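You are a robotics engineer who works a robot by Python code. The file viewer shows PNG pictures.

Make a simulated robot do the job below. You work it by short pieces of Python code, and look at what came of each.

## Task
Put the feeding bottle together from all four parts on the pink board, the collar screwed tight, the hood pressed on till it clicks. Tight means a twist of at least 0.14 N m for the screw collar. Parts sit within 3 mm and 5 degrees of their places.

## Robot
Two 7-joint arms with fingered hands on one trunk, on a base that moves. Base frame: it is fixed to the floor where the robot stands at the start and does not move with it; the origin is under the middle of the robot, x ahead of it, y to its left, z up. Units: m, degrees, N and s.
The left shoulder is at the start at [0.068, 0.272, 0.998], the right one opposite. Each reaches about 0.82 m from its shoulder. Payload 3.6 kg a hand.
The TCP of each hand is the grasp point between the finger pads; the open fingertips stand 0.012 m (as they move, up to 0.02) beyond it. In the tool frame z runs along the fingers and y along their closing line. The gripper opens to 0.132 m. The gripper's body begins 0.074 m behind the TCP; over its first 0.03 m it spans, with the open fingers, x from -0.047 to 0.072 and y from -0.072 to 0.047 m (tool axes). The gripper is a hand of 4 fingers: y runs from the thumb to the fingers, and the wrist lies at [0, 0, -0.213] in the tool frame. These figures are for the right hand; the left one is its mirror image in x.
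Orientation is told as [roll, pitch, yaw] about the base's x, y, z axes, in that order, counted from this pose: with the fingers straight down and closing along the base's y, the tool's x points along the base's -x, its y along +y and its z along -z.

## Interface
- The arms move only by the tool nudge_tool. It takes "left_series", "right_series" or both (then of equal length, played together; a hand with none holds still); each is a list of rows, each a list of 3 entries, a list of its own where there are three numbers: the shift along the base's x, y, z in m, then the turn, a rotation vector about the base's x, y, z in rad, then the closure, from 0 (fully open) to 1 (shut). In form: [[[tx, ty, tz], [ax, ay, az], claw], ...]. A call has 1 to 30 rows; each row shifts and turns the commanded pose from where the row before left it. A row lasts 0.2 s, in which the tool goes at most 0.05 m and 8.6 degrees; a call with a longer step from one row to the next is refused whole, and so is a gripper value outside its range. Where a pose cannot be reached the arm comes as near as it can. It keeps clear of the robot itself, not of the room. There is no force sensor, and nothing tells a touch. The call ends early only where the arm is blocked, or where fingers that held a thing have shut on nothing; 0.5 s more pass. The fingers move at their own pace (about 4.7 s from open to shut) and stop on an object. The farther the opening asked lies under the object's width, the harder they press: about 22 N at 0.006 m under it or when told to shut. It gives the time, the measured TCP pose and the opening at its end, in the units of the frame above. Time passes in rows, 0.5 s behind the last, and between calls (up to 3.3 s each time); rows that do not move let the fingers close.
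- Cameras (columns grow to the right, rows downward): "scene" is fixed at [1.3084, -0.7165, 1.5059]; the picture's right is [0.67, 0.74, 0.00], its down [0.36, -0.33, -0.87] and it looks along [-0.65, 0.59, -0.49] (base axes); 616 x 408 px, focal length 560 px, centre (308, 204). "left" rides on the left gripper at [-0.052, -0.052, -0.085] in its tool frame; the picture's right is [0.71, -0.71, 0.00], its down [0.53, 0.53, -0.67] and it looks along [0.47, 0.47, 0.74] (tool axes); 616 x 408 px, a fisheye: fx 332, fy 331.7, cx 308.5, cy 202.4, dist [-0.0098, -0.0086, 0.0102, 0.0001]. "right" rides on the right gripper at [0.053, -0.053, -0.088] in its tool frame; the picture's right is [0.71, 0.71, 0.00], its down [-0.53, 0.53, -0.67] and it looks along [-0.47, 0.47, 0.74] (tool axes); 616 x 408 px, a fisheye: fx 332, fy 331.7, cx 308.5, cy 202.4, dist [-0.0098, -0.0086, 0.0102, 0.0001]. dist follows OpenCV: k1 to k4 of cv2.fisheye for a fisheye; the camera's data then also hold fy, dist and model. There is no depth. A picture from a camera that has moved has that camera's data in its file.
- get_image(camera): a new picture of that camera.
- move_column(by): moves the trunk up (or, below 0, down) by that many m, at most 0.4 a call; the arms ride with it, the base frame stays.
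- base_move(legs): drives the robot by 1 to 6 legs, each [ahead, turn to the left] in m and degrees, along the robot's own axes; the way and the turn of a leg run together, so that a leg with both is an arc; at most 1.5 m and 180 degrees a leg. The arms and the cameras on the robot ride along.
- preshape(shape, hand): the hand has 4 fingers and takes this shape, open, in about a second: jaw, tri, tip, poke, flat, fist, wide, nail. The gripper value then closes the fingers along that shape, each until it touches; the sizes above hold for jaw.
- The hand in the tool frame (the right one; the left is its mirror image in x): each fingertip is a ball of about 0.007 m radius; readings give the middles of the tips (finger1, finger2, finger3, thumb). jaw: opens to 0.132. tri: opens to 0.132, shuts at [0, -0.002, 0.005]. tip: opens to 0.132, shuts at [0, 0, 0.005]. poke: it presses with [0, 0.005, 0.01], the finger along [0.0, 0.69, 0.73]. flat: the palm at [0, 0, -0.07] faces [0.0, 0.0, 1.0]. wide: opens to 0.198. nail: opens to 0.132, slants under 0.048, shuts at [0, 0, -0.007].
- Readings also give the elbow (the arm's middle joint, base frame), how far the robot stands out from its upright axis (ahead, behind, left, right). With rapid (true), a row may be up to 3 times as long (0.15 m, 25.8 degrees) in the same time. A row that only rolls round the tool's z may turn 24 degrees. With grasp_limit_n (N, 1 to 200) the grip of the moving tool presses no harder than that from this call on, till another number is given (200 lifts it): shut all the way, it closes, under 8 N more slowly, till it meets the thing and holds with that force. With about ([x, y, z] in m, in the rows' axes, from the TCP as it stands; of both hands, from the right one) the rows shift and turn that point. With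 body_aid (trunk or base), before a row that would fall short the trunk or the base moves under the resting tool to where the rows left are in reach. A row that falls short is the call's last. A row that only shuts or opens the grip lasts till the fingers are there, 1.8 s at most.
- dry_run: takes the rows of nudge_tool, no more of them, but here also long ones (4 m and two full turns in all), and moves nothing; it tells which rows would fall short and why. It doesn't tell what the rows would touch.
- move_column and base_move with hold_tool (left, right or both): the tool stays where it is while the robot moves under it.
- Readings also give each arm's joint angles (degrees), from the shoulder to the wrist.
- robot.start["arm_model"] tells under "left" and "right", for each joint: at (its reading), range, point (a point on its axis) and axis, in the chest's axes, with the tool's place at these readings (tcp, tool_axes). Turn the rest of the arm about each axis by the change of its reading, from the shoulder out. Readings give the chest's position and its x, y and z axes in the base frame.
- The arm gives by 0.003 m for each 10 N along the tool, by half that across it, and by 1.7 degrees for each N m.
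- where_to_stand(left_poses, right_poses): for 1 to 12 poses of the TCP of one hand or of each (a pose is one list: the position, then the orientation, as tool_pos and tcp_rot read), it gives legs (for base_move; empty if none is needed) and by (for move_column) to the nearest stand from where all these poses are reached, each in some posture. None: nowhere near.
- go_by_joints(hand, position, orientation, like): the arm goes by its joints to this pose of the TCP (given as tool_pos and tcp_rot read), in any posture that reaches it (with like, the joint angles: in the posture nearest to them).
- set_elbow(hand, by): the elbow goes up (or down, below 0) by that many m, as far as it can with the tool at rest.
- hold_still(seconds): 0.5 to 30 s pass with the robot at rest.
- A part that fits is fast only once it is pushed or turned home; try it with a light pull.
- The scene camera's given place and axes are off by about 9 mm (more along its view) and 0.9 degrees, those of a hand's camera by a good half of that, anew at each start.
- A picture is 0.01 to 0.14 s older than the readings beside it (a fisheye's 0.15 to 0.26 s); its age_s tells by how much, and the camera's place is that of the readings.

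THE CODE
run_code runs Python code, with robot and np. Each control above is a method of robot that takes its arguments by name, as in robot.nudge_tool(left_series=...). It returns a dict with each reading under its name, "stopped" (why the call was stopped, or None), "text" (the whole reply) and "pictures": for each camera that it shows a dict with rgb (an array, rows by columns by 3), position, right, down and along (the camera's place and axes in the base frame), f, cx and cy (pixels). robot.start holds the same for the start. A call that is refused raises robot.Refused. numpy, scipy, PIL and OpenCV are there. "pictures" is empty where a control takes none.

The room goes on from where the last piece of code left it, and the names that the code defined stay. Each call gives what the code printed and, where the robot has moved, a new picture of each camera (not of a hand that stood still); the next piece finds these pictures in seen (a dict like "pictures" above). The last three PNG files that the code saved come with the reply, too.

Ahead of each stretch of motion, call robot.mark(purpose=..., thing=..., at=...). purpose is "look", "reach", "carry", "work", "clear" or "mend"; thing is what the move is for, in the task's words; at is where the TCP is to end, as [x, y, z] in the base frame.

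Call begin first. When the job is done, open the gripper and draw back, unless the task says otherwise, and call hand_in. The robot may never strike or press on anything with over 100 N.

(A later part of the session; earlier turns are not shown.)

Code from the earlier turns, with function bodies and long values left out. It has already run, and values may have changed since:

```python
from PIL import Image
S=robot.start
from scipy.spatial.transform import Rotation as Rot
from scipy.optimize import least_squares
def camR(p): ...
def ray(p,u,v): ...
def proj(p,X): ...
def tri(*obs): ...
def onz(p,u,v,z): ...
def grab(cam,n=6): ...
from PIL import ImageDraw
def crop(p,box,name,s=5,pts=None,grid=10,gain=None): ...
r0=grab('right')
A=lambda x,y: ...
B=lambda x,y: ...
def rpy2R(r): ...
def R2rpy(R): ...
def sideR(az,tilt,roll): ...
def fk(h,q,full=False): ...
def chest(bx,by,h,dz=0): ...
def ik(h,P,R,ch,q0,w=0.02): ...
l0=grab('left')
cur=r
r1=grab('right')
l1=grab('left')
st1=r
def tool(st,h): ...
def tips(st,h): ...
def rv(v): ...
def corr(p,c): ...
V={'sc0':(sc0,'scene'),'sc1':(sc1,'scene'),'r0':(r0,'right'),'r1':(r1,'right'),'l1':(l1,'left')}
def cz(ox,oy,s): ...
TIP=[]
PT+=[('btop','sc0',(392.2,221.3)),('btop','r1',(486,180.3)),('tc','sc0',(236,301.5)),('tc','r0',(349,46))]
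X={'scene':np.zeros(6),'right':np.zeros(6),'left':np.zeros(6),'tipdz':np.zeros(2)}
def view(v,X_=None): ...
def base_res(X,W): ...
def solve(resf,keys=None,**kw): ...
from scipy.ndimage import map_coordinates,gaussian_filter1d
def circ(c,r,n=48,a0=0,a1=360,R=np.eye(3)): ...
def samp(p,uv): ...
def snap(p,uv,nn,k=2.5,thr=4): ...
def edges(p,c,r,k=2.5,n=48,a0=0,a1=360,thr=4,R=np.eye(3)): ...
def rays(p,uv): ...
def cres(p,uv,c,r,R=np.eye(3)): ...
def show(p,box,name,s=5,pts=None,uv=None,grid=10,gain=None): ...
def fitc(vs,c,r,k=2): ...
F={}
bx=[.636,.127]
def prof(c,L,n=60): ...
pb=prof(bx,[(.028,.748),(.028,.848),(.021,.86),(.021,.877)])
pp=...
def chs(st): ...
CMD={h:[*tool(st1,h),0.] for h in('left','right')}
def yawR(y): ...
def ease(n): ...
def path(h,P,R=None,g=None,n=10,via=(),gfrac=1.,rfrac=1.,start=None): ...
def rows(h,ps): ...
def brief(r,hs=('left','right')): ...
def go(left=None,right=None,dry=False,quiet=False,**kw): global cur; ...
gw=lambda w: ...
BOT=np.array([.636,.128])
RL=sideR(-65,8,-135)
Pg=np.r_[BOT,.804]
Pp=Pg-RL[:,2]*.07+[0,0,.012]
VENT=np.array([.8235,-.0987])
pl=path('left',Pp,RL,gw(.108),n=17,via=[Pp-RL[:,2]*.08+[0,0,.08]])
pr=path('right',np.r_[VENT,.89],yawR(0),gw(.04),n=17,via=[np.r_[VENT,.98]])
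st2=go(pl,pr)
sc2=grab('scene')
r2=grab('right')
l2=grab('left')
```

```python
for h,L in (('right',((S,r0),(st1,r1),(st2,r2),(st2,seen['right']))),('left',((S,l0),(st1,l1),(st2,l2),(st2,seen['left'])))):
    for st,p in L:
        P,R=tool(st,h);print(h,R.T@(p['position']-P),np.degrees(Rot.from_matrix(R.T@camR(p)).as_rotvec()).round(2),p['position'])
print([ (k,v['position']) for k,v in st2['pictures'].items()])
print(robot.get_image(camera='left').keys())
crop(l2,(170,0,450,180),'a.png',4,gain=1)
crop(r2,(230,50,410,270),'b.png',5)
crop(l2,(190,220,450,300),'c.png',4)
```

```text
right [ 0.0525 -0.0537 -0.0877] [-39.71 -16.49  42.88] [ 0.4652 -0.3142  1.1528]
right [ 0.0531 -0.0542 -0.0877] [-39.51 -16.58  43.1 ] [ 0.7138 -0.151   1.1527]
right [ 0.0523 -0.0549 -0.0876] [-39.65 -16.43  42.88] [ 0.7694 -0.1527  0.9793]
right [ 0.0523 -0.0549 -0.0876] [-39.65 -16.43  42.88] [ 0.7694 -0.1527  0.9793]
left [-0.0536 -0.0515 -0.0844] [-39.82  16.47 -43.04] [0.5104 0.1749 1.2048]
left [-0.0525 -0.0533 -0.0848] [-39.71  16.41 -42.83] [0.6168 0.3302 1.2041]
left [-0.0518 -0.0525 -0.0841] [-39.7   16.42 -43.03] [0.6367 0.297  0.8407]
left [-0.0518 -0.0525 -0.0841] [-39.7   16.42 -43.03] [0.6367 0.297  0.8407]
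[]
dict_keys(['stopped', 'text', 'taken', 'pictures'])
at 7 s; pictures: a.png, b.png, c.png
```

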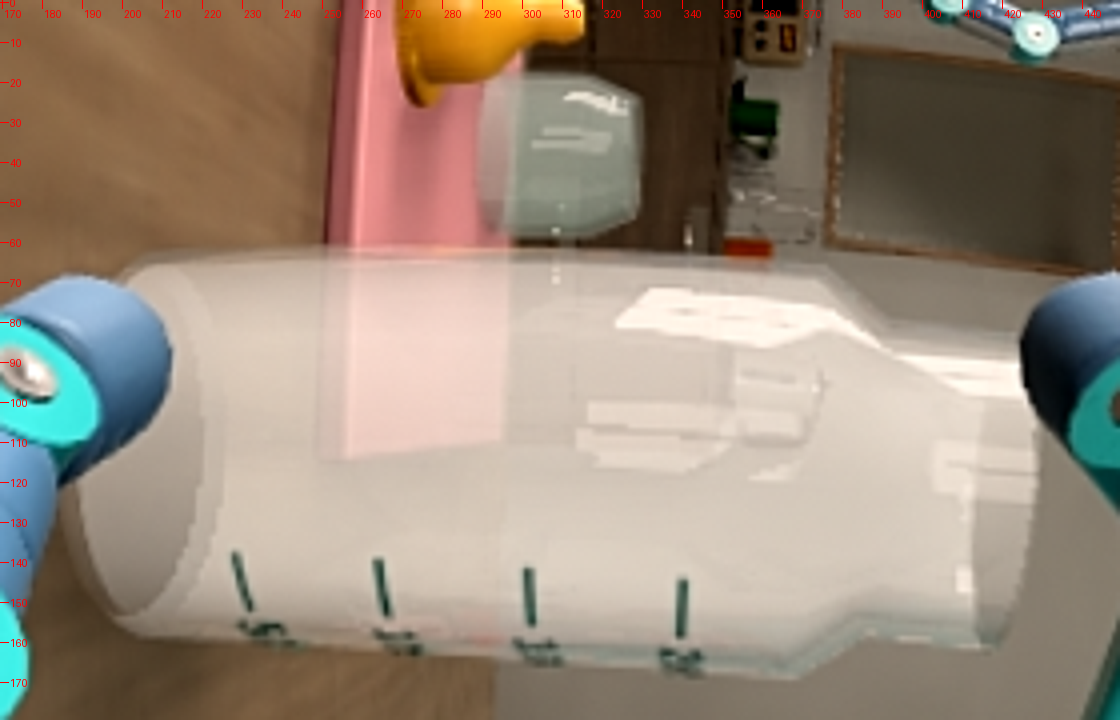

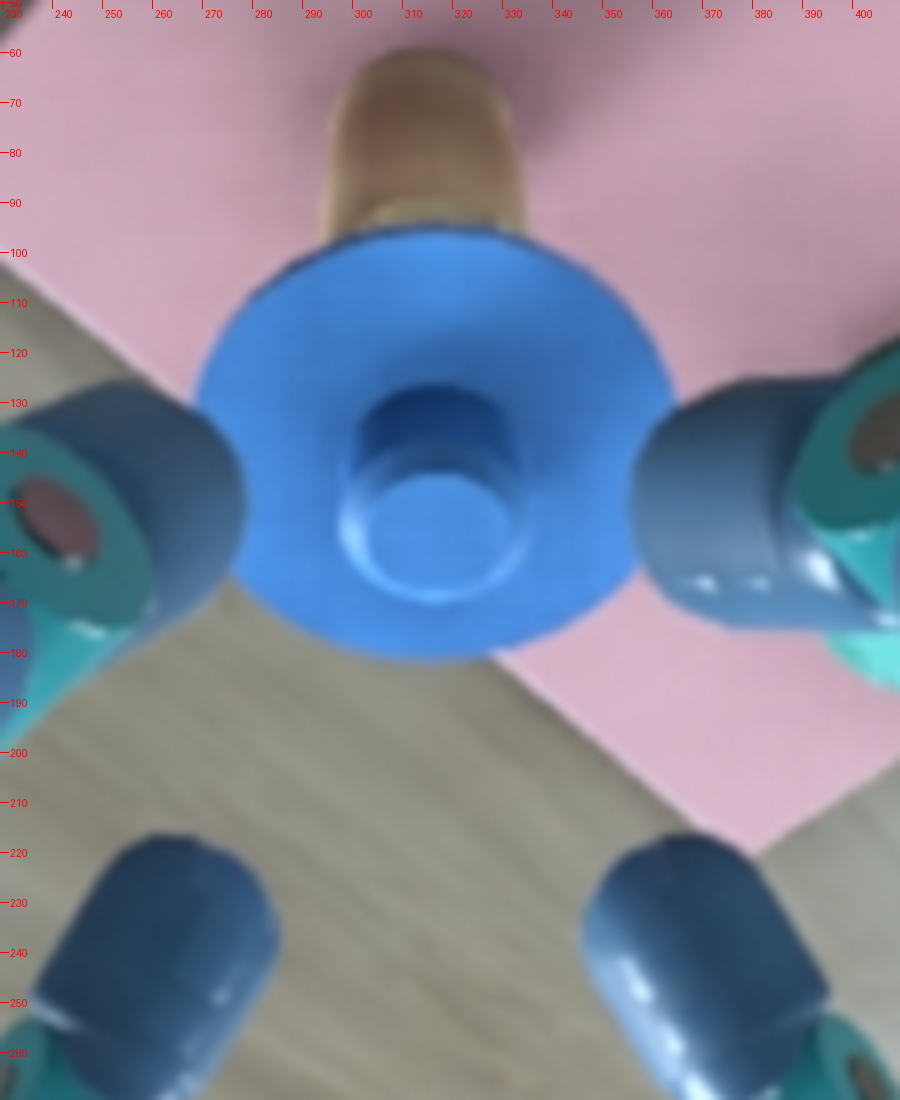

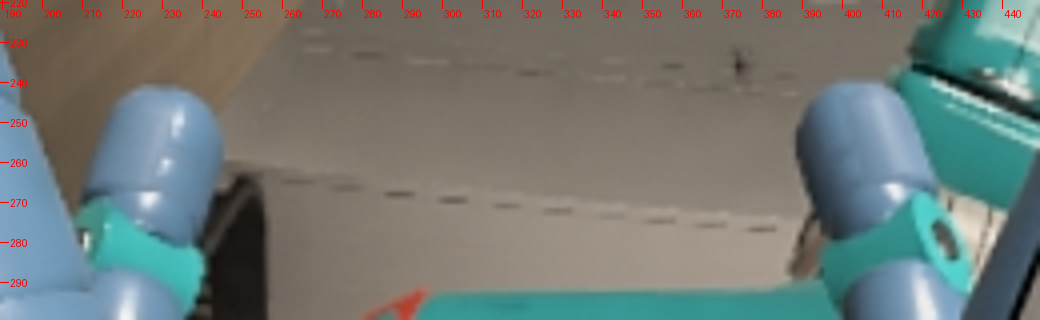

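```python
for v in ('r2','l2'): X['n_'+v]=np.zeros(6)
c=cz(0,0,2);d=cz(230,50,5);e=cz(170,0,4)
PT+=[('c4','r2',c(417,168)),('c3','r2',d(757,852)),('c2','r2',c(1192,134)),('knob','r2',d(436,533)),('disc','r2',d(436,448)),('tfl','r2',c(978,203)),
 ('c2','l2',e(343,459)),('c1','l2',e(502,439)),('bbot','l2',e(140,450)),('htop','l2',e(640,157))]
for i,xy in enumerate([(762,304),(731,467),(537,467),(510,302)]): TIP.append(('r2',st2,'right',i,c(*xy),3))
print(proj(view('l2'),tips(st2,'left'))*2)
for i,xy in enumerate([(388,177),(463,512),(807,510),(890,177)]): TIP.append(('l2',st2,'left',i,c(*xy),3))
X['zb']=np.array([.756]);X['bot']=np.array([.636,.128,.0285,.022,.876,.753,.026])  # x,y,rbody,rneck,ztop,zfloor,rfloor
def sil(p,c,r,z0,z1,n=12):
    d=np.asarray(c[:2])-p['position'][:2];L=np.linalg.norm(d);d=d/L;nn=np.array([-d[1],d[0]]);o=[]
    for s in(1,-1):
        q=c[:2]+s*nn*r*np.sqrt(1-(r/L)**2)-d*r*r/L;o.append(np.c_[np.tile(q,(n,1)),np.linspace(z0,z1,n)])
    return np.concatenate(o)
def sedges(p,c,r,z0,z1,k=2,n=12,thr=3):
    Q=sil(p,c,r,z0,z1,n);uv=proj(p,Q);t=proj(p,Q+[0,0,.001])-uv;t/=np.linalg.norm(t,axis=1)[:,None]
    e,ok=snap(p,uv,np.c_[t[:,1],-t[:,0]],k,thr);return e[ok]
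def sres(p,uv,c,r):
    d=rays(p,uv);h=np.linalg.norm(d[:,:2],axis=1);o=np.asarray(c[:2])-p['position'][:2]
    return (np.abs(d[:,0]*o[1]-d[:,1]*o[0])/h-r)/(np.linalg.norm(o)/h)*p['f']
ED=[] # (view, function(X,p)->res, sigma)
lb=np.array([e(*q) for q in [(200,250),(320,246),(500,248),(780,263),(200,641),(340,651),(600,667),(760,677)]])
ln=np.array([e(*q) for q in [(920,320),(1000,326),(880,641),(960,647)]])
lt=np.array([e(*q) for q in [(1038,450),(1033,520),(1022,585),(1008,630)]])
ED+=[('l2',lambda X,p:sres(p,lb,X['bot'],X['bot'][2]),.7),('l2',lambda X,p:sres(p,ln,X['bot'],X['bot'][3]),.7),('l2',lambda X,p:cres(p,lt,X['bot'][[0,1,4]],X['bot'][3]),.7)]
X['rad']=np.array([.022,.0165,.022,.0195])
def res2(X,W):
    r=base_res(X,W)
    for n in('c1','c2','c3','c4'): r.append((X[n][2]-X['zb'][0])/.0002)
    r+=list((X['bbot'][:2]-X['bot'][:2])/.001)+list((X['btop']-X['bot'][[0,1,4]])/.0005)+list((X['bot'][5:]-[.753,.026])/.005)+list((X['rad']-[.022,.0165,.022,.0195])/.003)
    for v,f,s in ED: r+=list(f(X,W[v])/s)
    return r
sd,s=solve(res2)
def addc(v,cf,rf,k=2,sig=.8,**kw):
    E=edges(view(v),cf(X),rf(X),k,n=kw.pop('n',24),**kw);ED.append((v,lambda X,p:cres(p,E,cf(X),rf(X)),sig));return E
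EE={}
for i,(n,vs) in enumerate([('disc',['sc1','r0','r1','r2']),('ctop',['sc1','r0','r1']),('tfl',['sc1','r1','r2']),('htop',['sc1','r0'])]):
    for v in vs: EE.setdefault(v,[]).append(addc(v,lambda X,n=n:X[n],lambda X,i=i:X['rad'][i]))
for v in('sc0','r1','l2'):
    E=sedges(view(v),X['bot'],X['bot'][2],.765,.84,k=1.5);ED.append((v,lambda X,p,E=E:sres(p,E,X['bot'],X['bot'][2]),.8));EE.setdefault(v,[]).append(E)
sd,s=solve(res2)
for k in sorted(X): print(k,X[k],sd[k].round(1))
b=X['bot'];pb=prof(b,[(b[2]-.003,.75),(b[2],.755),(b[2],.848),(b[3],.858),(b[3],b[4])])
show(view('l2'),(170,0,450,300),'a.png',4,pts=np.r_[pb,tips(st2,'left'),prof(X['htop'],[(.027,.756),(.027,.785),(.0195,X['htop'][2])]),prof(X['tfl'],[(.022,.758),(.006,.797)])],uv=np.concatenate(EE['l2']))
show(view('r2'),(230,50,410,270),'b.png',5,pts=np.r_[circ(X['disc'],X['rad'][0]),circ(X['disc'],.0075),circ(X['knob'],.006),tips(st2,'right')],uv=np.concatenate(EE['r2']))
```

```text
[[326.048  161.9509]
 [422.8717 522.5008]
 [799.4837 526.237 ]
 [901.7478 153.042 ]]
rms 0.78 max 3.4
rms 0.72 max 3.4
bbot [0.634  0.1294 0.7508] [0.6 0.9 0.7]
bot [0.6344 0.1293 0.0287 0.0224 0.875  0.753  0.026 ] [0.5 0.9 0.2 0.3 0.7 5.  5. ]
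btop [0.6344 0.1292 0.875 ] [0.6 1.  0.8]
c1 [ 0.6293 -0.1471  0.7564] [0.8 0.9 0.8]
c2 [0.6287 0.0427 0.7565] [0.6 0.8 0.8]
c3 [0.8768 0.0428 0.7564] [0.9 1.  0.8]
c4 [ 0.8784 -0.1475  0.7565] [0.7 0.7 0.8]
ctop [ 0.8025 -0.      0.7815] [0.5 0.7 0.9]
disc [ 0.8233 -0.0975  0.8441] [0.4 0.5 0.9]
htop [ 0.7238 -0.1056  0.8026] [0.5 0.6 0.9]
knob [ 0.8237 -0.097   0.8559] [0.6 0.7 1.3]
left [-0.0038  0.0006 -0.0157 -0.0053 -0.0121  0.0081] [0.9 1.  1.3 2.8 3.4 2.6]
n_l2 [-0.      0.     -0.     -0.0001 -0.0002  0.0002] [0.4 0.4 0.4 1.2 1.2 1.2]
n_r0 [ 0.0001 -0.      0.0001  0.0005  0.0005  0.0003] [0.4 0.4 0.4 1.1 1.  1.1]
n_r1 [ 0.      0.0003 -0.     -0.0003  0.0006 -0.    ] [0.3 0.4 0.4 1.  1.  1. ]
n_r2 [-0.0001 -0.0003 -0.     -0.0001 -0.0013 -0.0003] [0.3 0.4 0.4 1.1 1.4 1.1]
rad [0.0221 0.0165 0.0223 0.0196] [0.1 0.2 0.2 0.2]
right [-0.0016 -0.0031  0.0059  0.0044  0.0018  0.0023] [0.5 0.7 0.9 1.8 1.7 1.9]
scene [-0.0006 -0.0075  0.009  -0.0041 -0.01   -0.0241] [1.9 2.  1.6 1.7 1.7 1.2]
tc [ 0.5046 -0.2051  0.7449] [0.9 1.1 2. ]
tfl [0.7369 0.0021 0.7602] [0.5 0.7 1.1]
tipdz [-0.0004  0.0008] [0.8 0.3]
zb [0.7565] [0.8]
at 7 s; pictures: a.png, b.png
```

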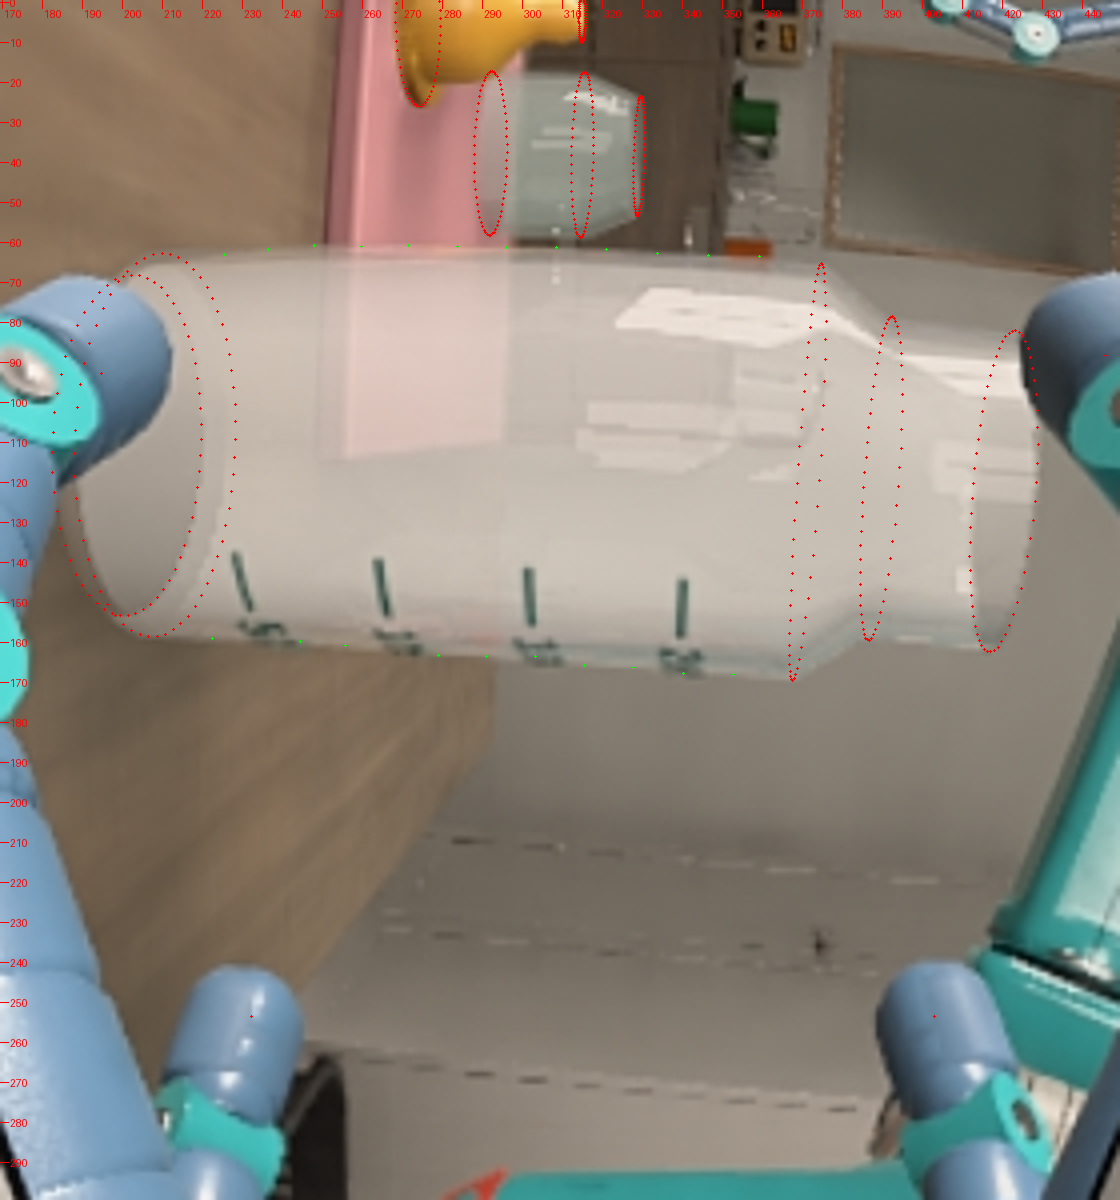

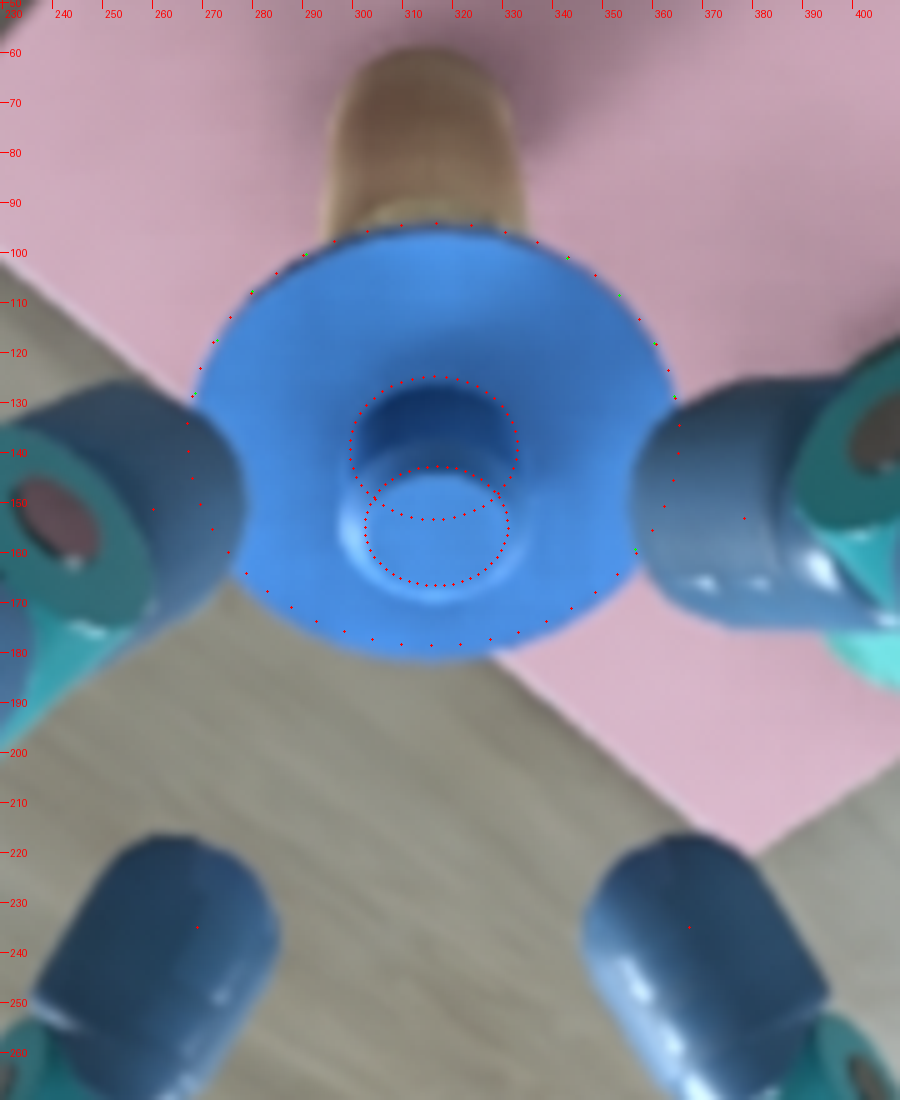

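```python
def base_res(X,W):
    r=[]
    r+=list(X['scene']/[.006,.006,.02,.012,.012,.015]);r+=list(X['tipdz']/.001)
    for h in ('left','right'): r+=list(X[h]/[.004,.004,.012,.007,.007,.007])
    for k in X:
        if k.startswith('n_'): r+=list(X[k]/[.0004,.0004,.0004,.0012,.0012,.0012])
    for v,st,h,i,uv,s in TIP:
        P,R=tool(st,h);t=np.array(st[h+'_fingertips'][i]);t=t+[0,0,X['tipdz'][0]]+X['tipdz'][1]*np.r_[t[:2]/np.linalg.norm(t[:2]),0]
        r+=list((proj(W[v],P+R@t)[0]-uv)/s)
    for n,v,uv in PT: r+=list((proj(W[v],X[n])[0]-uv)/(2 if n in('disc','tfl') else .5))
    return r
def ores(p,uv,c,r,R=np.eye(3)):
    return cres(p,uv,c,r,R)*-np.sign((p['position']-np.asarray(c))@R[:,2])
def thick(p,uv,c,r,t,R=np.eye(3)): return np.minimum(ores(p,uv,c,r,R),ores(p,uv,np.asarray(c)-t*R[:,2],r,R))
def medges(p,mask_fn,c,r,k=4,n=36,**kw):
    E=edges(p,c,r,k,n=n,**kw);m=proj(p,c)[0];dn=(m-E)/np.linalg.norm(m-E,axis=1)[:,None]
    return E[mask_fn(samp(p,E+2.5*dn),samp(p,E-2.5*dn))]
ED=ED[:3]+ED[7:10]+ED[13:]
blue=lambda a,b:(a[:,2]-a[:,0]>70)&(b[:,2]-b[:,0]<10)
yel=lambda a,b:(a[:,0]>1.7*a[:,2])&(b[:,0]<1.7*b[:,2])&(b[:,0]>b[:,2])
for v in('sc1','r0','r1','r2'):
    E=medges(view(v),blue,X['disc'],.022,k=4 if v=='r2' else 2);ED.append((v,lambda X,p,E=E:thick(p,E,X['disc'],X['rad'][0],.002),.7));print(v,len(E))
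    E=medges(view(v),yel,X['tfl'],.022,k=2,n=24)
    E=E[np.abs(thick(view(v),E,X['tfl'],.022,.002))<1.2]
    ED.append((v,lambda X,p,E=E:thick(p,E,X['tfl'],X['rad'][2],.002),1));print(v,len(E))
sd,s=solve(res2)
for k in sorted(X): print(k,X[k],sd[k].round(1))
def inplane(v,st,h,uv,ax):
    P,R=tool(st,h);o,d=ray(view(v),*uv);o=R.T@(o-P);d=R.T@d;return o-d*o[ax]/d[ax]
print([inplane('l2',st2,'left',c(*q),1) for q in[(275,325),(200,375),(350,190),(216,470),(380,720)]])
print([inplane('r2',st2,'right',c(*q),1) for q in[(960,365),(1020,320),(820,280)]])
```

```text
sc1 25
sc1 7
r0 29
r0 20
r1 34
r1 20
r2 26
r2 16
rms 0.61 max 2.8
bbot [0.6343 0.1295 0.7509] [0.6 0.9 0.7]
bot [0.6346 0.1293 0.0287 0.0224 0.875  0.753  0.026 ] [0.5 0.9 0.2 0.2 0.7 5.  5. ]
btop [0.6346 0.1292 0.875 ] [0.6 1.  0.8]
c1 [ 0.6297 -0.1468  0.7565] [0.8 0.9 0.8]
c2 [0.6291 0.0426 0.7566] [0.6 0.8 0.8]
c3 [0.8767 0.043  0.7566] [0.9 1.  0.8]
c4 [ 0.8783 -0.1471  0.7566] [0.7 0.7 0.8]
ctop [0.8025 0.     0.782 ] [0.5 0.7 0.9]
disc [ 0.8235 -0.0973  0.8455] [0.4 0.5 0.8]
htop [ 0.724  -0.1053  0.8028] [0.5 0.6 0.9]
knob [ 0.8235 -0.0971  0.8559] [0.6 0.6 1.2]
left [-0.0038  0.0004 -0.0157 -0.005  -0.012   0.0084] [0.9 1.  1.3 2.8 3.4 2.6]
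n_l2 [-0.      0.     -0.     -0.0001 -0.0002  0.0002] [0.4 0.4 0.4 1.2 1.2 1.2]
n_r0 [0.0001 0.0001 0.0001 0.0003 0.0005 0.0002] [0.4 0.4 0.4 1.  1.  1.1]
n_r1 [-0.      0.0004 -0.0003  0.      0.0007 -0.0002] [0.3 0.4 0.4 1.  1.  1.1]
n_r2 [-0.0001 -0.0005  0.0002 -0.0003 -0.0013  0.0001] [0.3 0.5 0.4 1.1 1.4 1.1]
rad [0.022  0.0164 0.022  0.0196] [0.1 0.2 0.2 0.2]
right [-0.0016 -0.0036  0.0065  0.0028  0.0019  0.0019] [0.5 0.7 0.9 1.8 1.6 1.9]
scene [-0.0011 -0.0074  0.0102 -0.0041 -0.0093 -0.0249] [1.9 2.  1.7 1.8 1.7 1.2]
tc [ 0.5052 -0.2048  0.7451] [0.9 1.1 2. ]
tfl [0.7372 0.0027 0.7596] [0.5 0.8 1.1]
tipdz [-0.0002  0.0007] [0.8 0.3]
zb [0.7566] [0.8]
[array([-0.0626,  0.    , -0.0378]), array([-0.0667,  0.    , -0.0504]), array([-0.0653,  0.    , -0.0036]), array([-0.0603, -0.    , -0.0594]), array([-0.0371,  0.    , -0.0758])]
[array([ 0.048 , -0.    , -0.0278]), array([ 0.0566, -0.    , -0.0274]), array([0.037, 0.   , 0.002])]
at 7 s; pictures: none, as the robot has not moved
```

```python
CT={'left':np.array([-.0524,-.0524,-.0846]),'right':np.array([.0533,-.0533,-.0877])}
CRt={'left':rv(np.radians([-39.68,16.44,-42.96])),'right':rv(np.radians([-39.66,-16.44,42.96]))}
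def tcam(p,h):
    u,_,vt=np.linalg.svd(camR(p));R=u@vt@CRt[h].T;return p['position']-R@CT[h],R
def est(st,p,h):
    a,b=tool(st,h),tcam(p,h);print(h,'reading',a[0],'camera',b[0],'cmd',CMD[h][0],'rot',np.degrees(Rot.from_matrix(b[1]@CMD[h][1].T).as_rotvec()).round(2));return (a[0]+b[0])/2
OFF={'left':est(st2,l2,'left')-CMD['left'][0],'right':est(st2,r2,'right')-CMD['right'][0]};print(OFF)
BOT=X['bot'][:2].copy()
Pg=np.r_[BOT,.8035]-RL[:,2]*.004
Pv=np.r_[X['knob'][:2],.8578]
robot.mark(purpose='reach',thing='the bottle (left hand) and the blue vent (right hand)',at=list(Pv))
st3=go(path('left',Pg-OFF['left'],n=8,via=[Pg-OFF['left']-RL[:,2]*.02+[0,0,.006]]),path('right',Pv-OFF['right'],g=gw(.025),n=8,gfrac=.7))
def shots(i,cams=('scene','right','left')):
    for cam in cams:
        k={'scene':'sc','right':'r','left':'l'}[cam]+str(i);V[k]=(grab(cam),cam)
shots(3)
est(st3,V['l3'][0],'left');est(st3,V['r3'][0],'right')
crop(view('l3'),(0,0,616,408),'a.png',2,pts=np.r_[tips(st3,'left'),pb],grid=50)
crop(view('r3'),(220,110,420,280),'b.png',5,pts=np.r_[circ(X['disc'],X['rad'][0]),circ(X['disc'],.0075),circ(X['knob'],.006),tips(st3,'right')])
```

```text
left reading [0.6053 0.1904 0.8282] camera [0.6052 0.1897 0.8287] cmd [0.6067 0.1908 0.8257] rot [ 0.14 -0.02  0.13]
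right reading [ 0.8219 -0.0985  0.8914] camera [ 0.8229 -0.1001  0.8913] cmd [ 0.8235 -0.0987  0.89  ] rot [-0.43 -0.11 -0.03]
{'left': array([-0.0015, -0.0008,  0.0027]), 'right': array([-0.0011, -0.0006,  0.0014])}
stopped: None clock 8.6 chest [0.2068, 0.0242, 0.9693]
left [0.633, 0.1316, 0.802] [-78.7, 44.3, 33.1] w 0.1066 err [-0.0014 -0.0021  0.0006] [ 0.11 -0.1   0.14] 
  q [67.0, 49.9, -71.9, 106.9, -16.3, 10.8, -49.3] elbow [0.3521, 0.5377, 0.8874] 
  tips [[-0.0601, 0.0003, 0.0049], [-0.001, 0.0598, 0.0047], [0.0597, 0.0007, 0.0048], [-0.0002, -0.061, 0.0063]]
right [0.8239, -0.0966, 0.8588] [-0.4, -0.1, -0.1] w 0.0249 err [-0.0007 -0.0001  0.0024] [-0.4 -0.1 -0.1] 
  q [104.6, 58.6, -87.4, 72.1, 106.5, -89.1, -38.9] elbow [0.6167, -0.3042, 1.0695] 
  tips [[0.0196, 0.0003, 0.0051], [-0.0004, 0.0181, 0.0051], [-0.019, -0.0001, 0.0054], [0.0008, -0.0184, 0.0054]]
left reading [0.633  0.1316 0.802 ] camera [0.6318 0.1317 0.8034] cmd [0.6344 0.1337 0.8014] rot [ 0.05 -0.05  0.16]
right reading [ 0.8239 -0.0966  0.8588] camera [ 0.8235 -0.0976  0.8576] cmd [ 0.8246 -0.0965  0.8564] rot [-0.33 -0.01 -0.01]
at 9 s; pictures: scene, right, left, a.png, b.png
```

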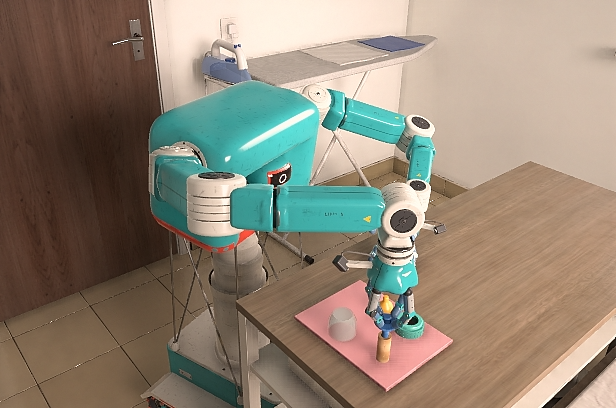

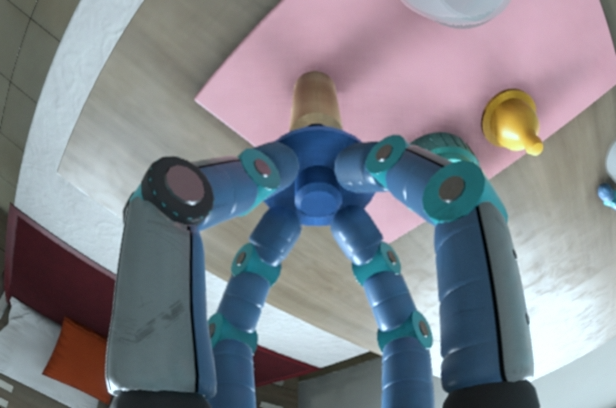

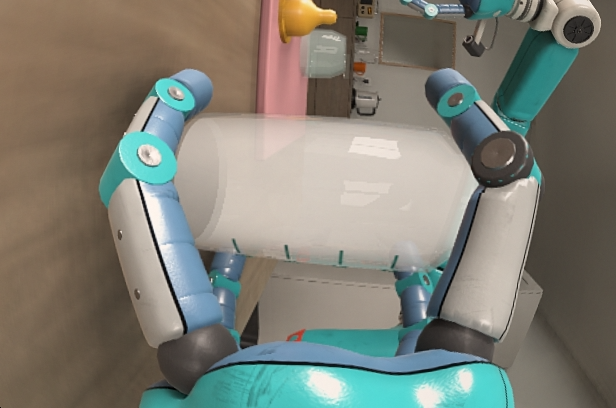

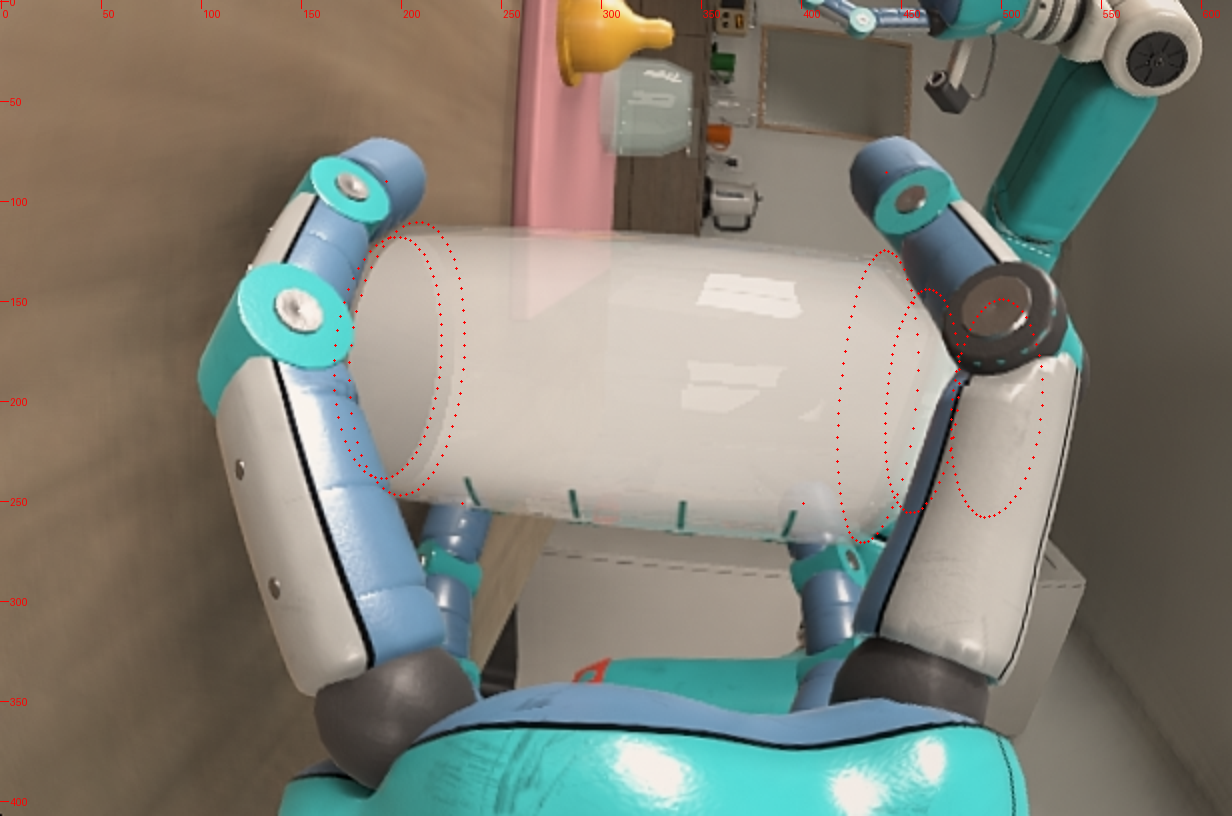

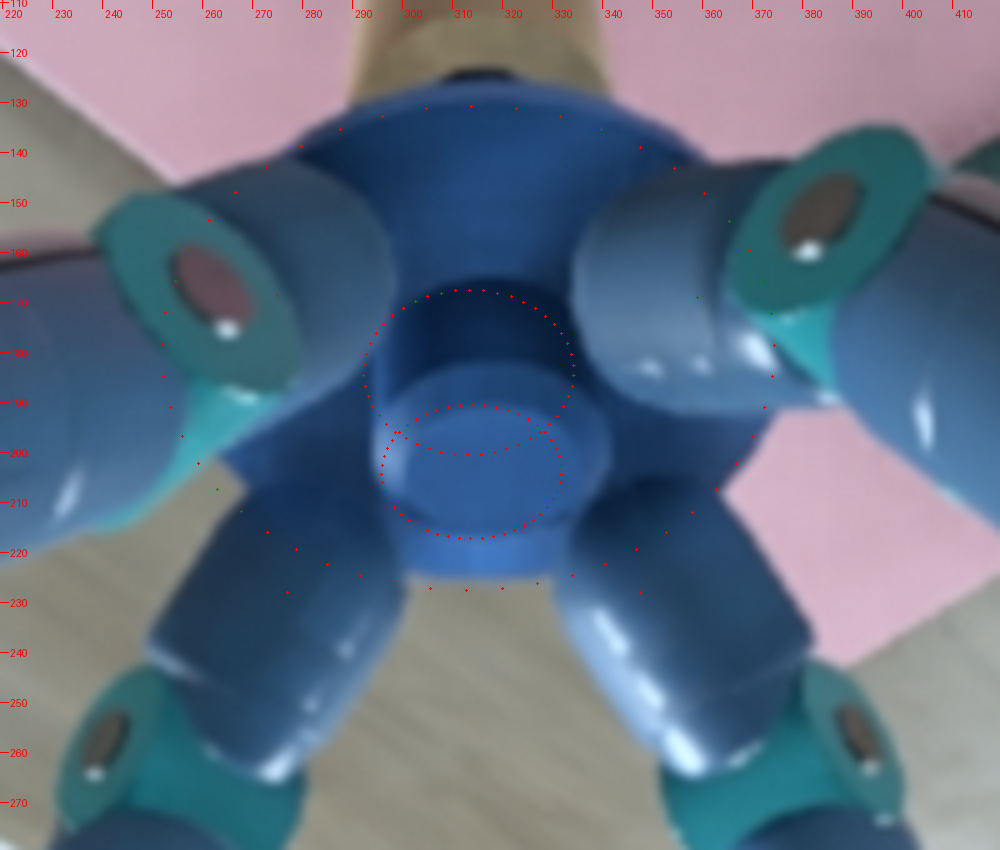

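```python
robot.mark(purpose='reach',thing='the bottle (hold it steady)',at=list(Pg))
r=go(left=path('left',CMD['left'][0],g=1,n=1),grasp_limit_n=20)
robot.mark(purpose='reach',thing='the blue vent',at=list(Pv))
st4=go(right=path('right',CMD['right'][0],g=1,n=1),grasp_limit_n=8)
brief(st4,['left'])
shots(4)
est(st4,V['l4'][0],'left');est(st4,V['r4'][0],'right')
crop(view('l4'),(0,0,616,408),'a.png',2,pts=np.r_[tips(st4,'left'),pb],grid=50)
crop(view('r4'),(220,110,420,280),'b.png',5,pts=np.r_[circ(X['disc'],X['rad'][0]),circ(X['disc'],.0075),circ(X['knob'],.006),tips(st4,'right')])
```

```text
stopped: None clock 10.7 chest [0.2068, 0.0242, 0.9693]
left [0.6327, 0.1319, 0.8024] [-78.5, 44.3, 33.3] w 0.0755 err [-0.0017 -0.0018  0.001 ] [ 0.23 -0.02  0.2 ] 
  q [67.2, 50.0, -72.1, 107.0, -16.3, 10.6, -49.1] elbow [0.3557, 0.5379, 0.8899] 
  tips [[-0.0469, 0.0002, 0.0055], [0.0005, 0.0444, 0.0051], [0.0422, -0.0006, 0.0036], [-0.0001, -0.0468, 0.0054]]
stopped: None clock 12.3 chest [0.2069, 0.0242, 0.9692]
right [0.8238, -0.0965, 0.8585] [-0.4, 0.0, -0.1] w 0.0138 err [-0.0008  0.      0.0021] [-0.4  0.  -0.1] 
  q [104.6, 58.6, -87.4, 72.1, 106.6, -89.1, -38.9] elbow [0.6167, -0.3042, 1.0695] 
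  tips [[0.0135, -0.0006, 0.0051], [-0.0007, 0.013, 0.0048], [-0.011, -0.0002, 0.0038], [0.0, -0.0124, 0.0036]]
stopped: None clock 12.3 chest [0.2069, 0.0242, 0.9692]
left [0.6326, 0.1317, 0.8024] [-78.4, 44.3, 33.3] w 0.0755 err [-0.0018 -0.002   0.001 ] [0.29 0.02 0.13] 
  q [67.3, 50.0, -72.2, 107.1, -16.3, 10.6, -49.1] elbow [0.3525, 0.5369, 0.892] 
  tips [[-0.0469, 0.0002, 0.0055], [0.0005, 0.0444, 0.0051], [0.0422, -0.0006, 0.0036], [-0.0001, -0.0468, 0.0054]]
left reading [0.6326 0.1317 0.8024] camera [0.6313 0.1327 0.8042] cmd [0.6344 0.1337 0.8014] rot [ 0.24 -0.01 -0.01]
right reading [ 0.8238 -0.0965  0.8585] camera [ 0.8233 -0.0976  0.8573] cmd [ 0.8246 -0.0965  0.8564] rot [-0.32  0.06  0.01]
at 12 s; pictures: scene, right, left, a.png, b.png
```

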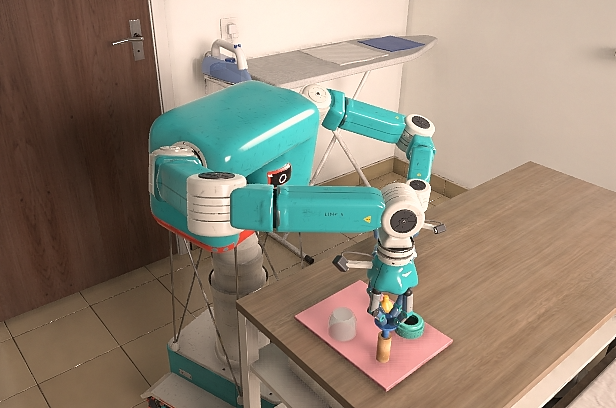

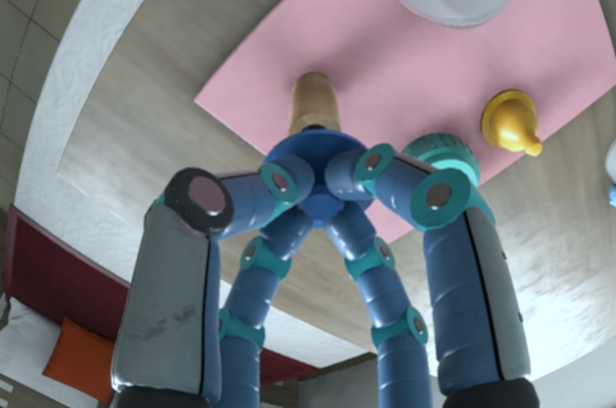

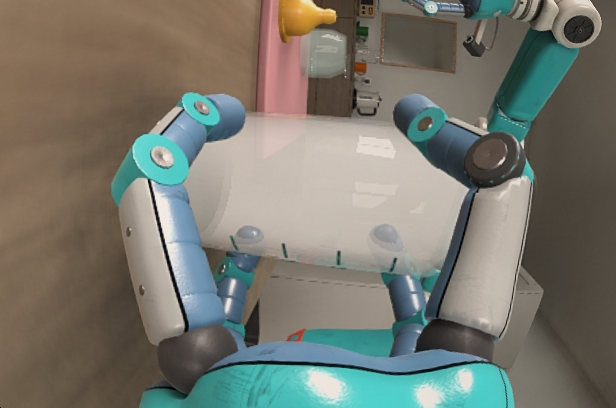

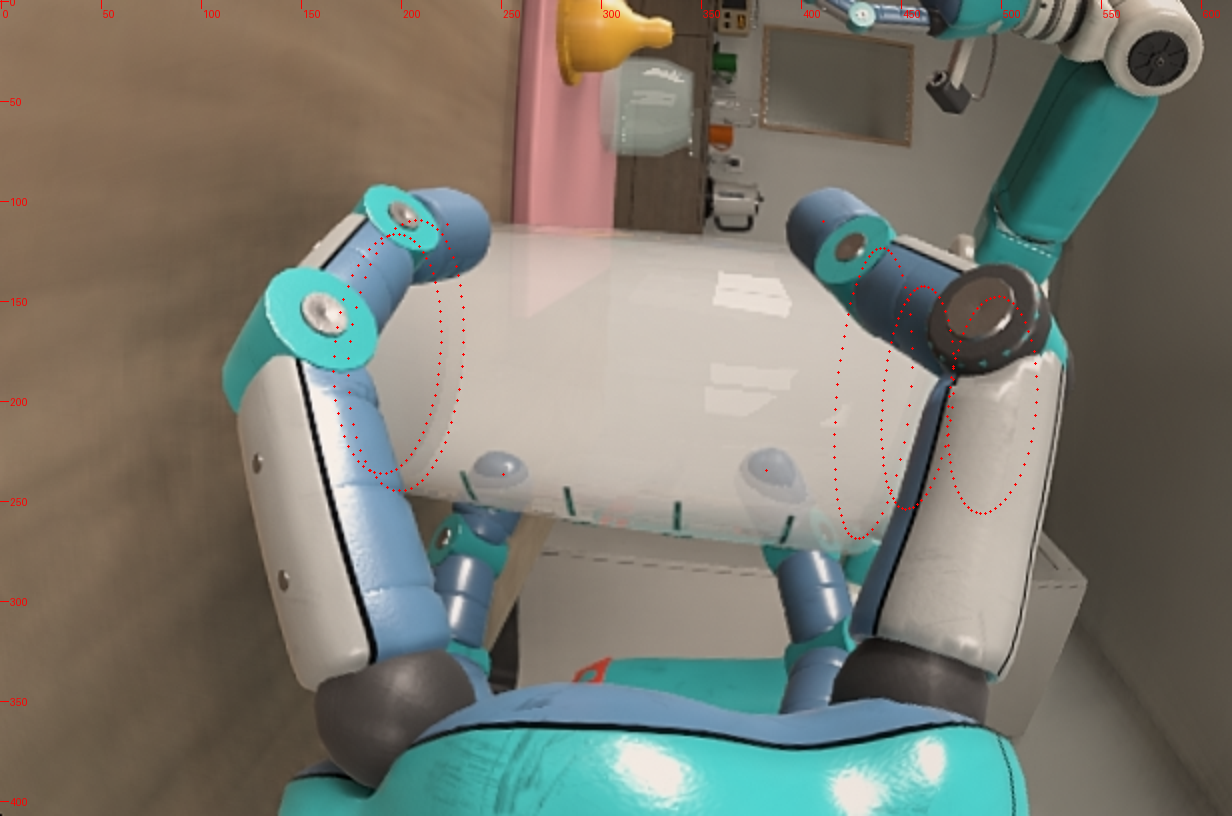

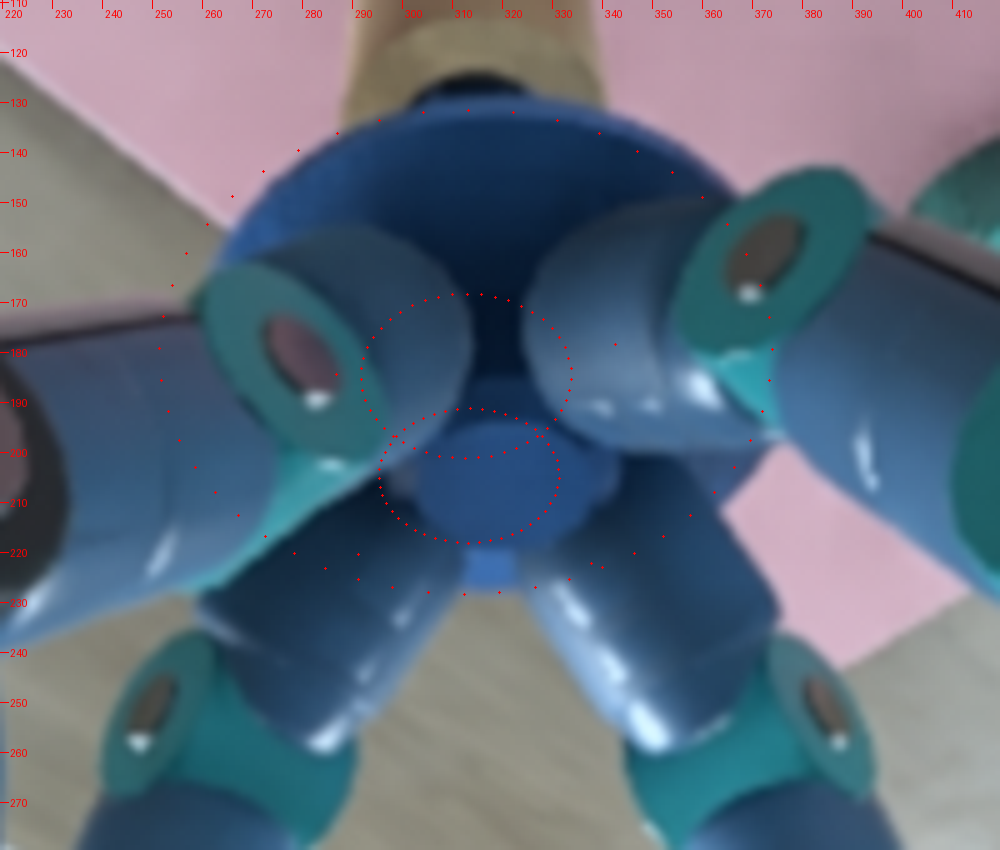

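```python
def cylres(p,uv,c,a,r):
    d=rays(p,uv);n=np.cross(d,a);n/=np.linalg.norm(n,axis=1)[:,None];o=c-p['position'];return (np.abs(n@o)-r)/np.linalg.norm(o)*p['f']
def lineE(p,pts,n=20,k=2,thr=2):
    pts=np.array(pts,float);t=np.linspace(0,1,len(pts));s=np.linspace(0,1,n);deg=min(2,len(pts)-1)
    if abs(pts[-1,0]-pts[0,0])>abs(pts[-1,1]-pts[0,1]):
        u=np.linspace(pts[0,0],pts[-1,0],n);uv=np.c_[u,np.polyval(np.polyfit(pts[:,0],pts[:,1],deg),u)];nn=np.tile([0,1.],(n,1))
    else:
        u=np.linspace(pts[0,1],pts[-1,1],n);uv=np.c_[np.polyval(np.polyfit(pts[:,1],pts[:,0],deg),u),u];nn=np.tile([1.,0],(n,1))
    e,ok=snap(p,uv,nn,k,thr);return e[ok]
for v,nm,top,bot in(('l3','a.png',[(240,113),(320,115),(395,121)],[(202,250),(300,262),(420,271)]),('l4','b.png',[(248,112),(320,114),(390,120)],[(205,248),(300,263),(420,276)])):
    p=view(v);E=np.r_[lineE(p,top),lineE(p,bot,30)]
    f=lambda x:cylres(p,E,np.r_[x[:2],803]/1e3,np.r_[x[2:]/57.3,1],.0287)
    s=least_squares(f,[634,129,0,0.],loss='cauchy',f_scale=.3);print(v,s.x,np.median(abs(s.fun)))
    show(p,(170,90,490,300),nm,4,uv=E,gain=1)
```

```text
l3 [633.4578 128.9116  -0.0042   0.0921] 0.30547354363513973
l4 [633.4468 131.1148  -0.6931   2.8127] 0.32227602038372904
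at 12 s; pictures: a.png, b.png
```

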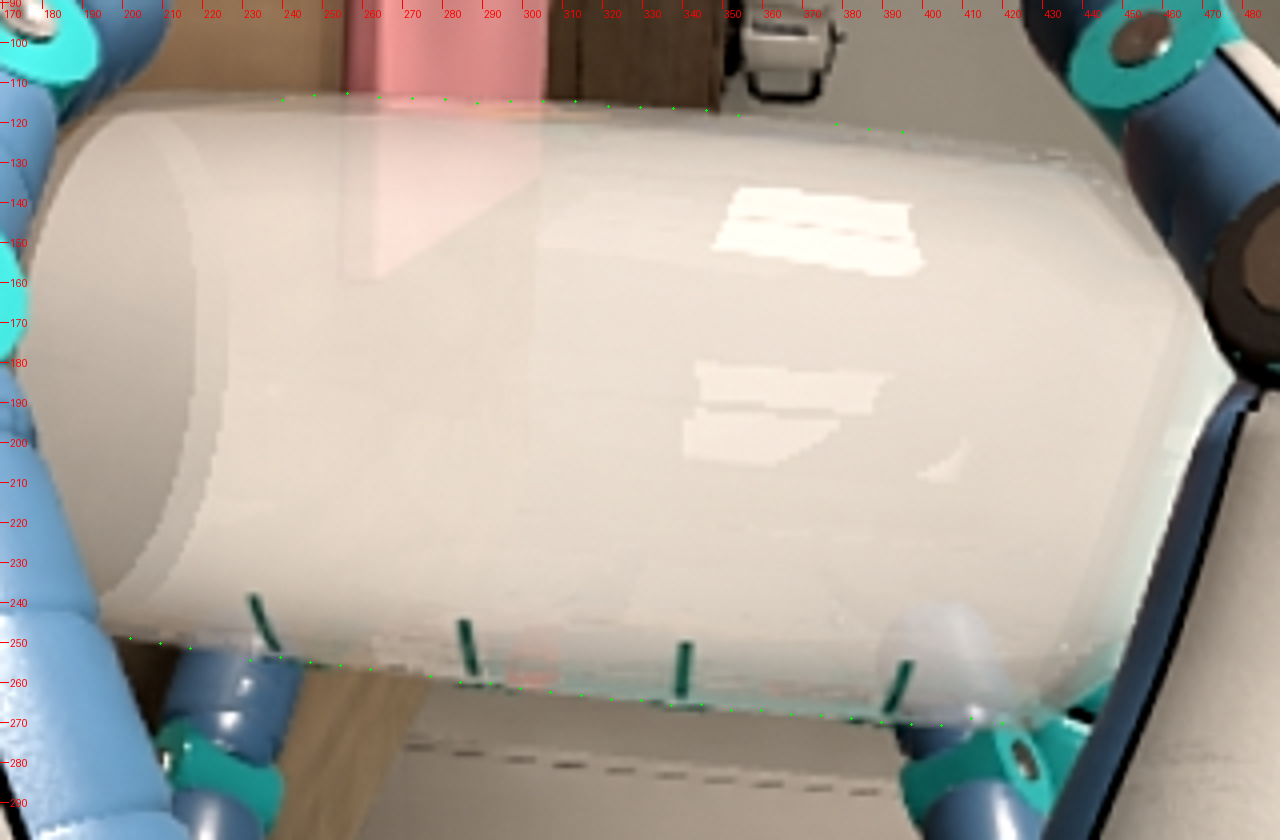

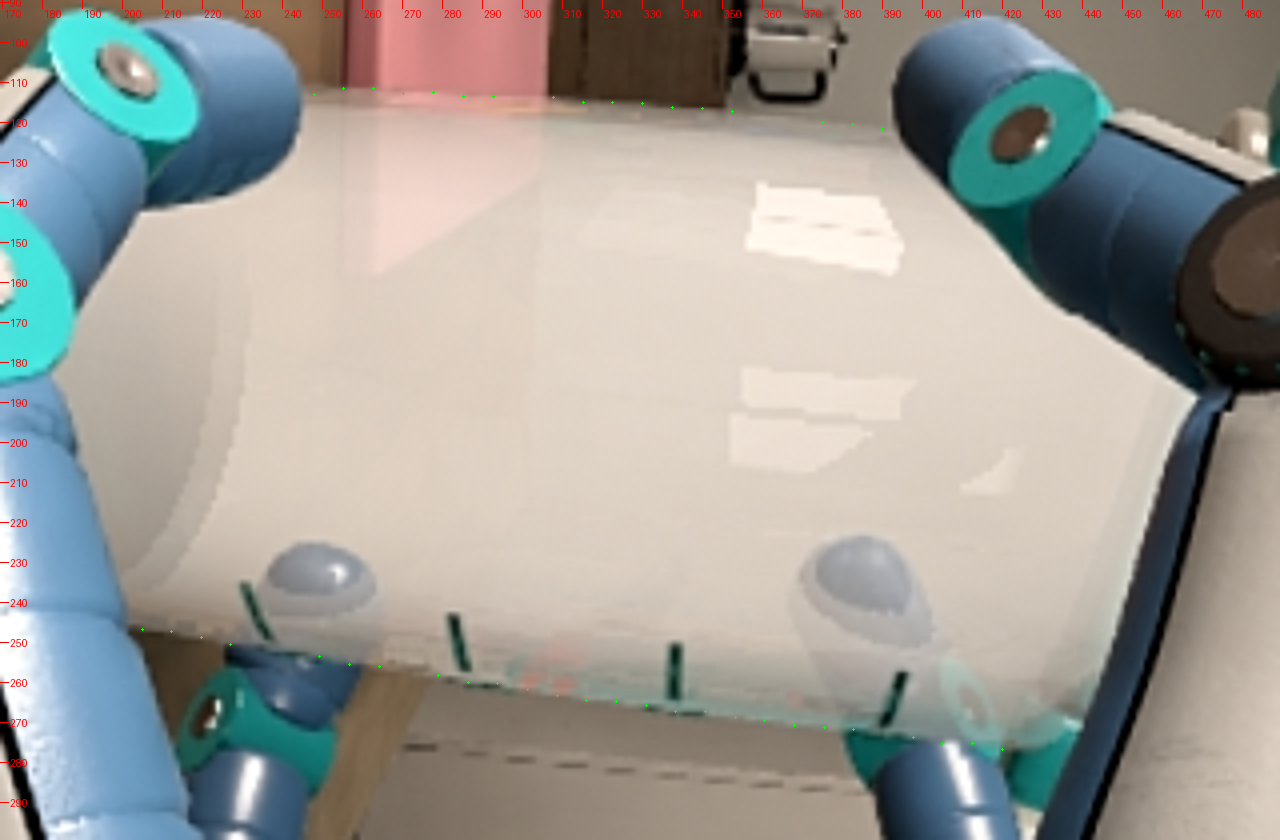

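```python
def upright(tx,ty,piv,dz=0):
    a=np.array([tx/57.3,ty/57.3,1]);a/=np.linalg.norm(a);Rc=rv(np.cross(a,[0,0,1]));P,R,_=CMD['left']
    return piv+Rc@(P-piv)+[0,0,dz],Rc@R
PLc,RLc=upright(-.7,2.75,np.array([.628,.1537,.749]))
P0=CMD['right'][0].copy()
lift=[(P0+[0,0,z],CMD['right'][1],1) for z in(.005,.016,.032,.05,.07)]
Pa=np.r_[.6345,.129,.992]-OFF['right']
def lin(h,P,n,via=(),start=None,R=None,g=None,prof=None,**kw):
    global ease
    old=ease;ease=lambda n:prof(np.arange(1,n+1)/n)
    try: return path(h,P,R,g,n,via,start=start,**kw)
    finally: ease=old
out_=lambda t:.8*t+1.1*t**2-.9*t**3
pr=lift+lin('right',Pa,12,via=[P0+[0,0,.15],Pa+[.02,-.025,.03]],start=lift[-1],prof=out_)
robot.mark(purpose='carry',thing='the blue vent, into the bottle',at=[.6345,.129,.992])
st5=go(path('left',PLc,RLc,n=len(pr)),pr)
shots(5)
est(st5,V['l5'][0],'left');est(st5,V['r5'][0],'right')
crop(view('sc5'),(350,150,440,285),'a.png',8,pts=pb)
crop(view('r5'),(220,0,420,250),'b.png',5,pts=pb)
```

```text
stopped: None clock 16.2 chest [0.207, 0.0241, 0.969]
left [0.6326, 0.1305, 0.8038] [-75.2, 43.6, 35.3] w 0.0757 err [-0.0024 -0.0007  0.0035] [-0.15  0.04 -0.09] 
  q [71.0, 50.7, -75.6, 107.6, -16.3, 9.0, -47.4] elbow [0.3596, 0.5392, 0.9042] 
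  tips [[-0.0452, -0.0006, 0.0048], [0.0005, 0.0444, 0.0051], [0.0422, -0.0006, 0.0036], [-0.0001, -0.0468, 0.0054]]
right [0.6347, 0.1289, 0.9912] [-0.1, 0.2, -0.1] w 0.0135 err [-0.0009 -0.0007  0.0006] [-0.1  0.2 -0.1] 
  q [126.4, 33.5, -80.9, 72.9, 120.1, -97.7, -5.2] elbow [0.582, -0.1509, 1.1523] 
  tips [[0.0135, -0.0006, 0.0051], [-0.0007, 0.013, 0.0048], [-0.012, 0.0006, 0.004], [0.0004, -0.0128, 0.0046]]
left reading [0.6326 0.1305 0.8038] camera [0.6327 0.1295 0.8034] cmd [0.635  0.1312 0.8003] rot [-0.17 -0.18 -0.08]
right reading [0.6347 0.1289 0.9912] camera [0.6356 0.1299 0.9928] cmd [0.6356 0.1296 0.9906] rot [-0.08  0.18 -0.08]
at 16 s; pictures: scene, right, left, a.png, b.png
```

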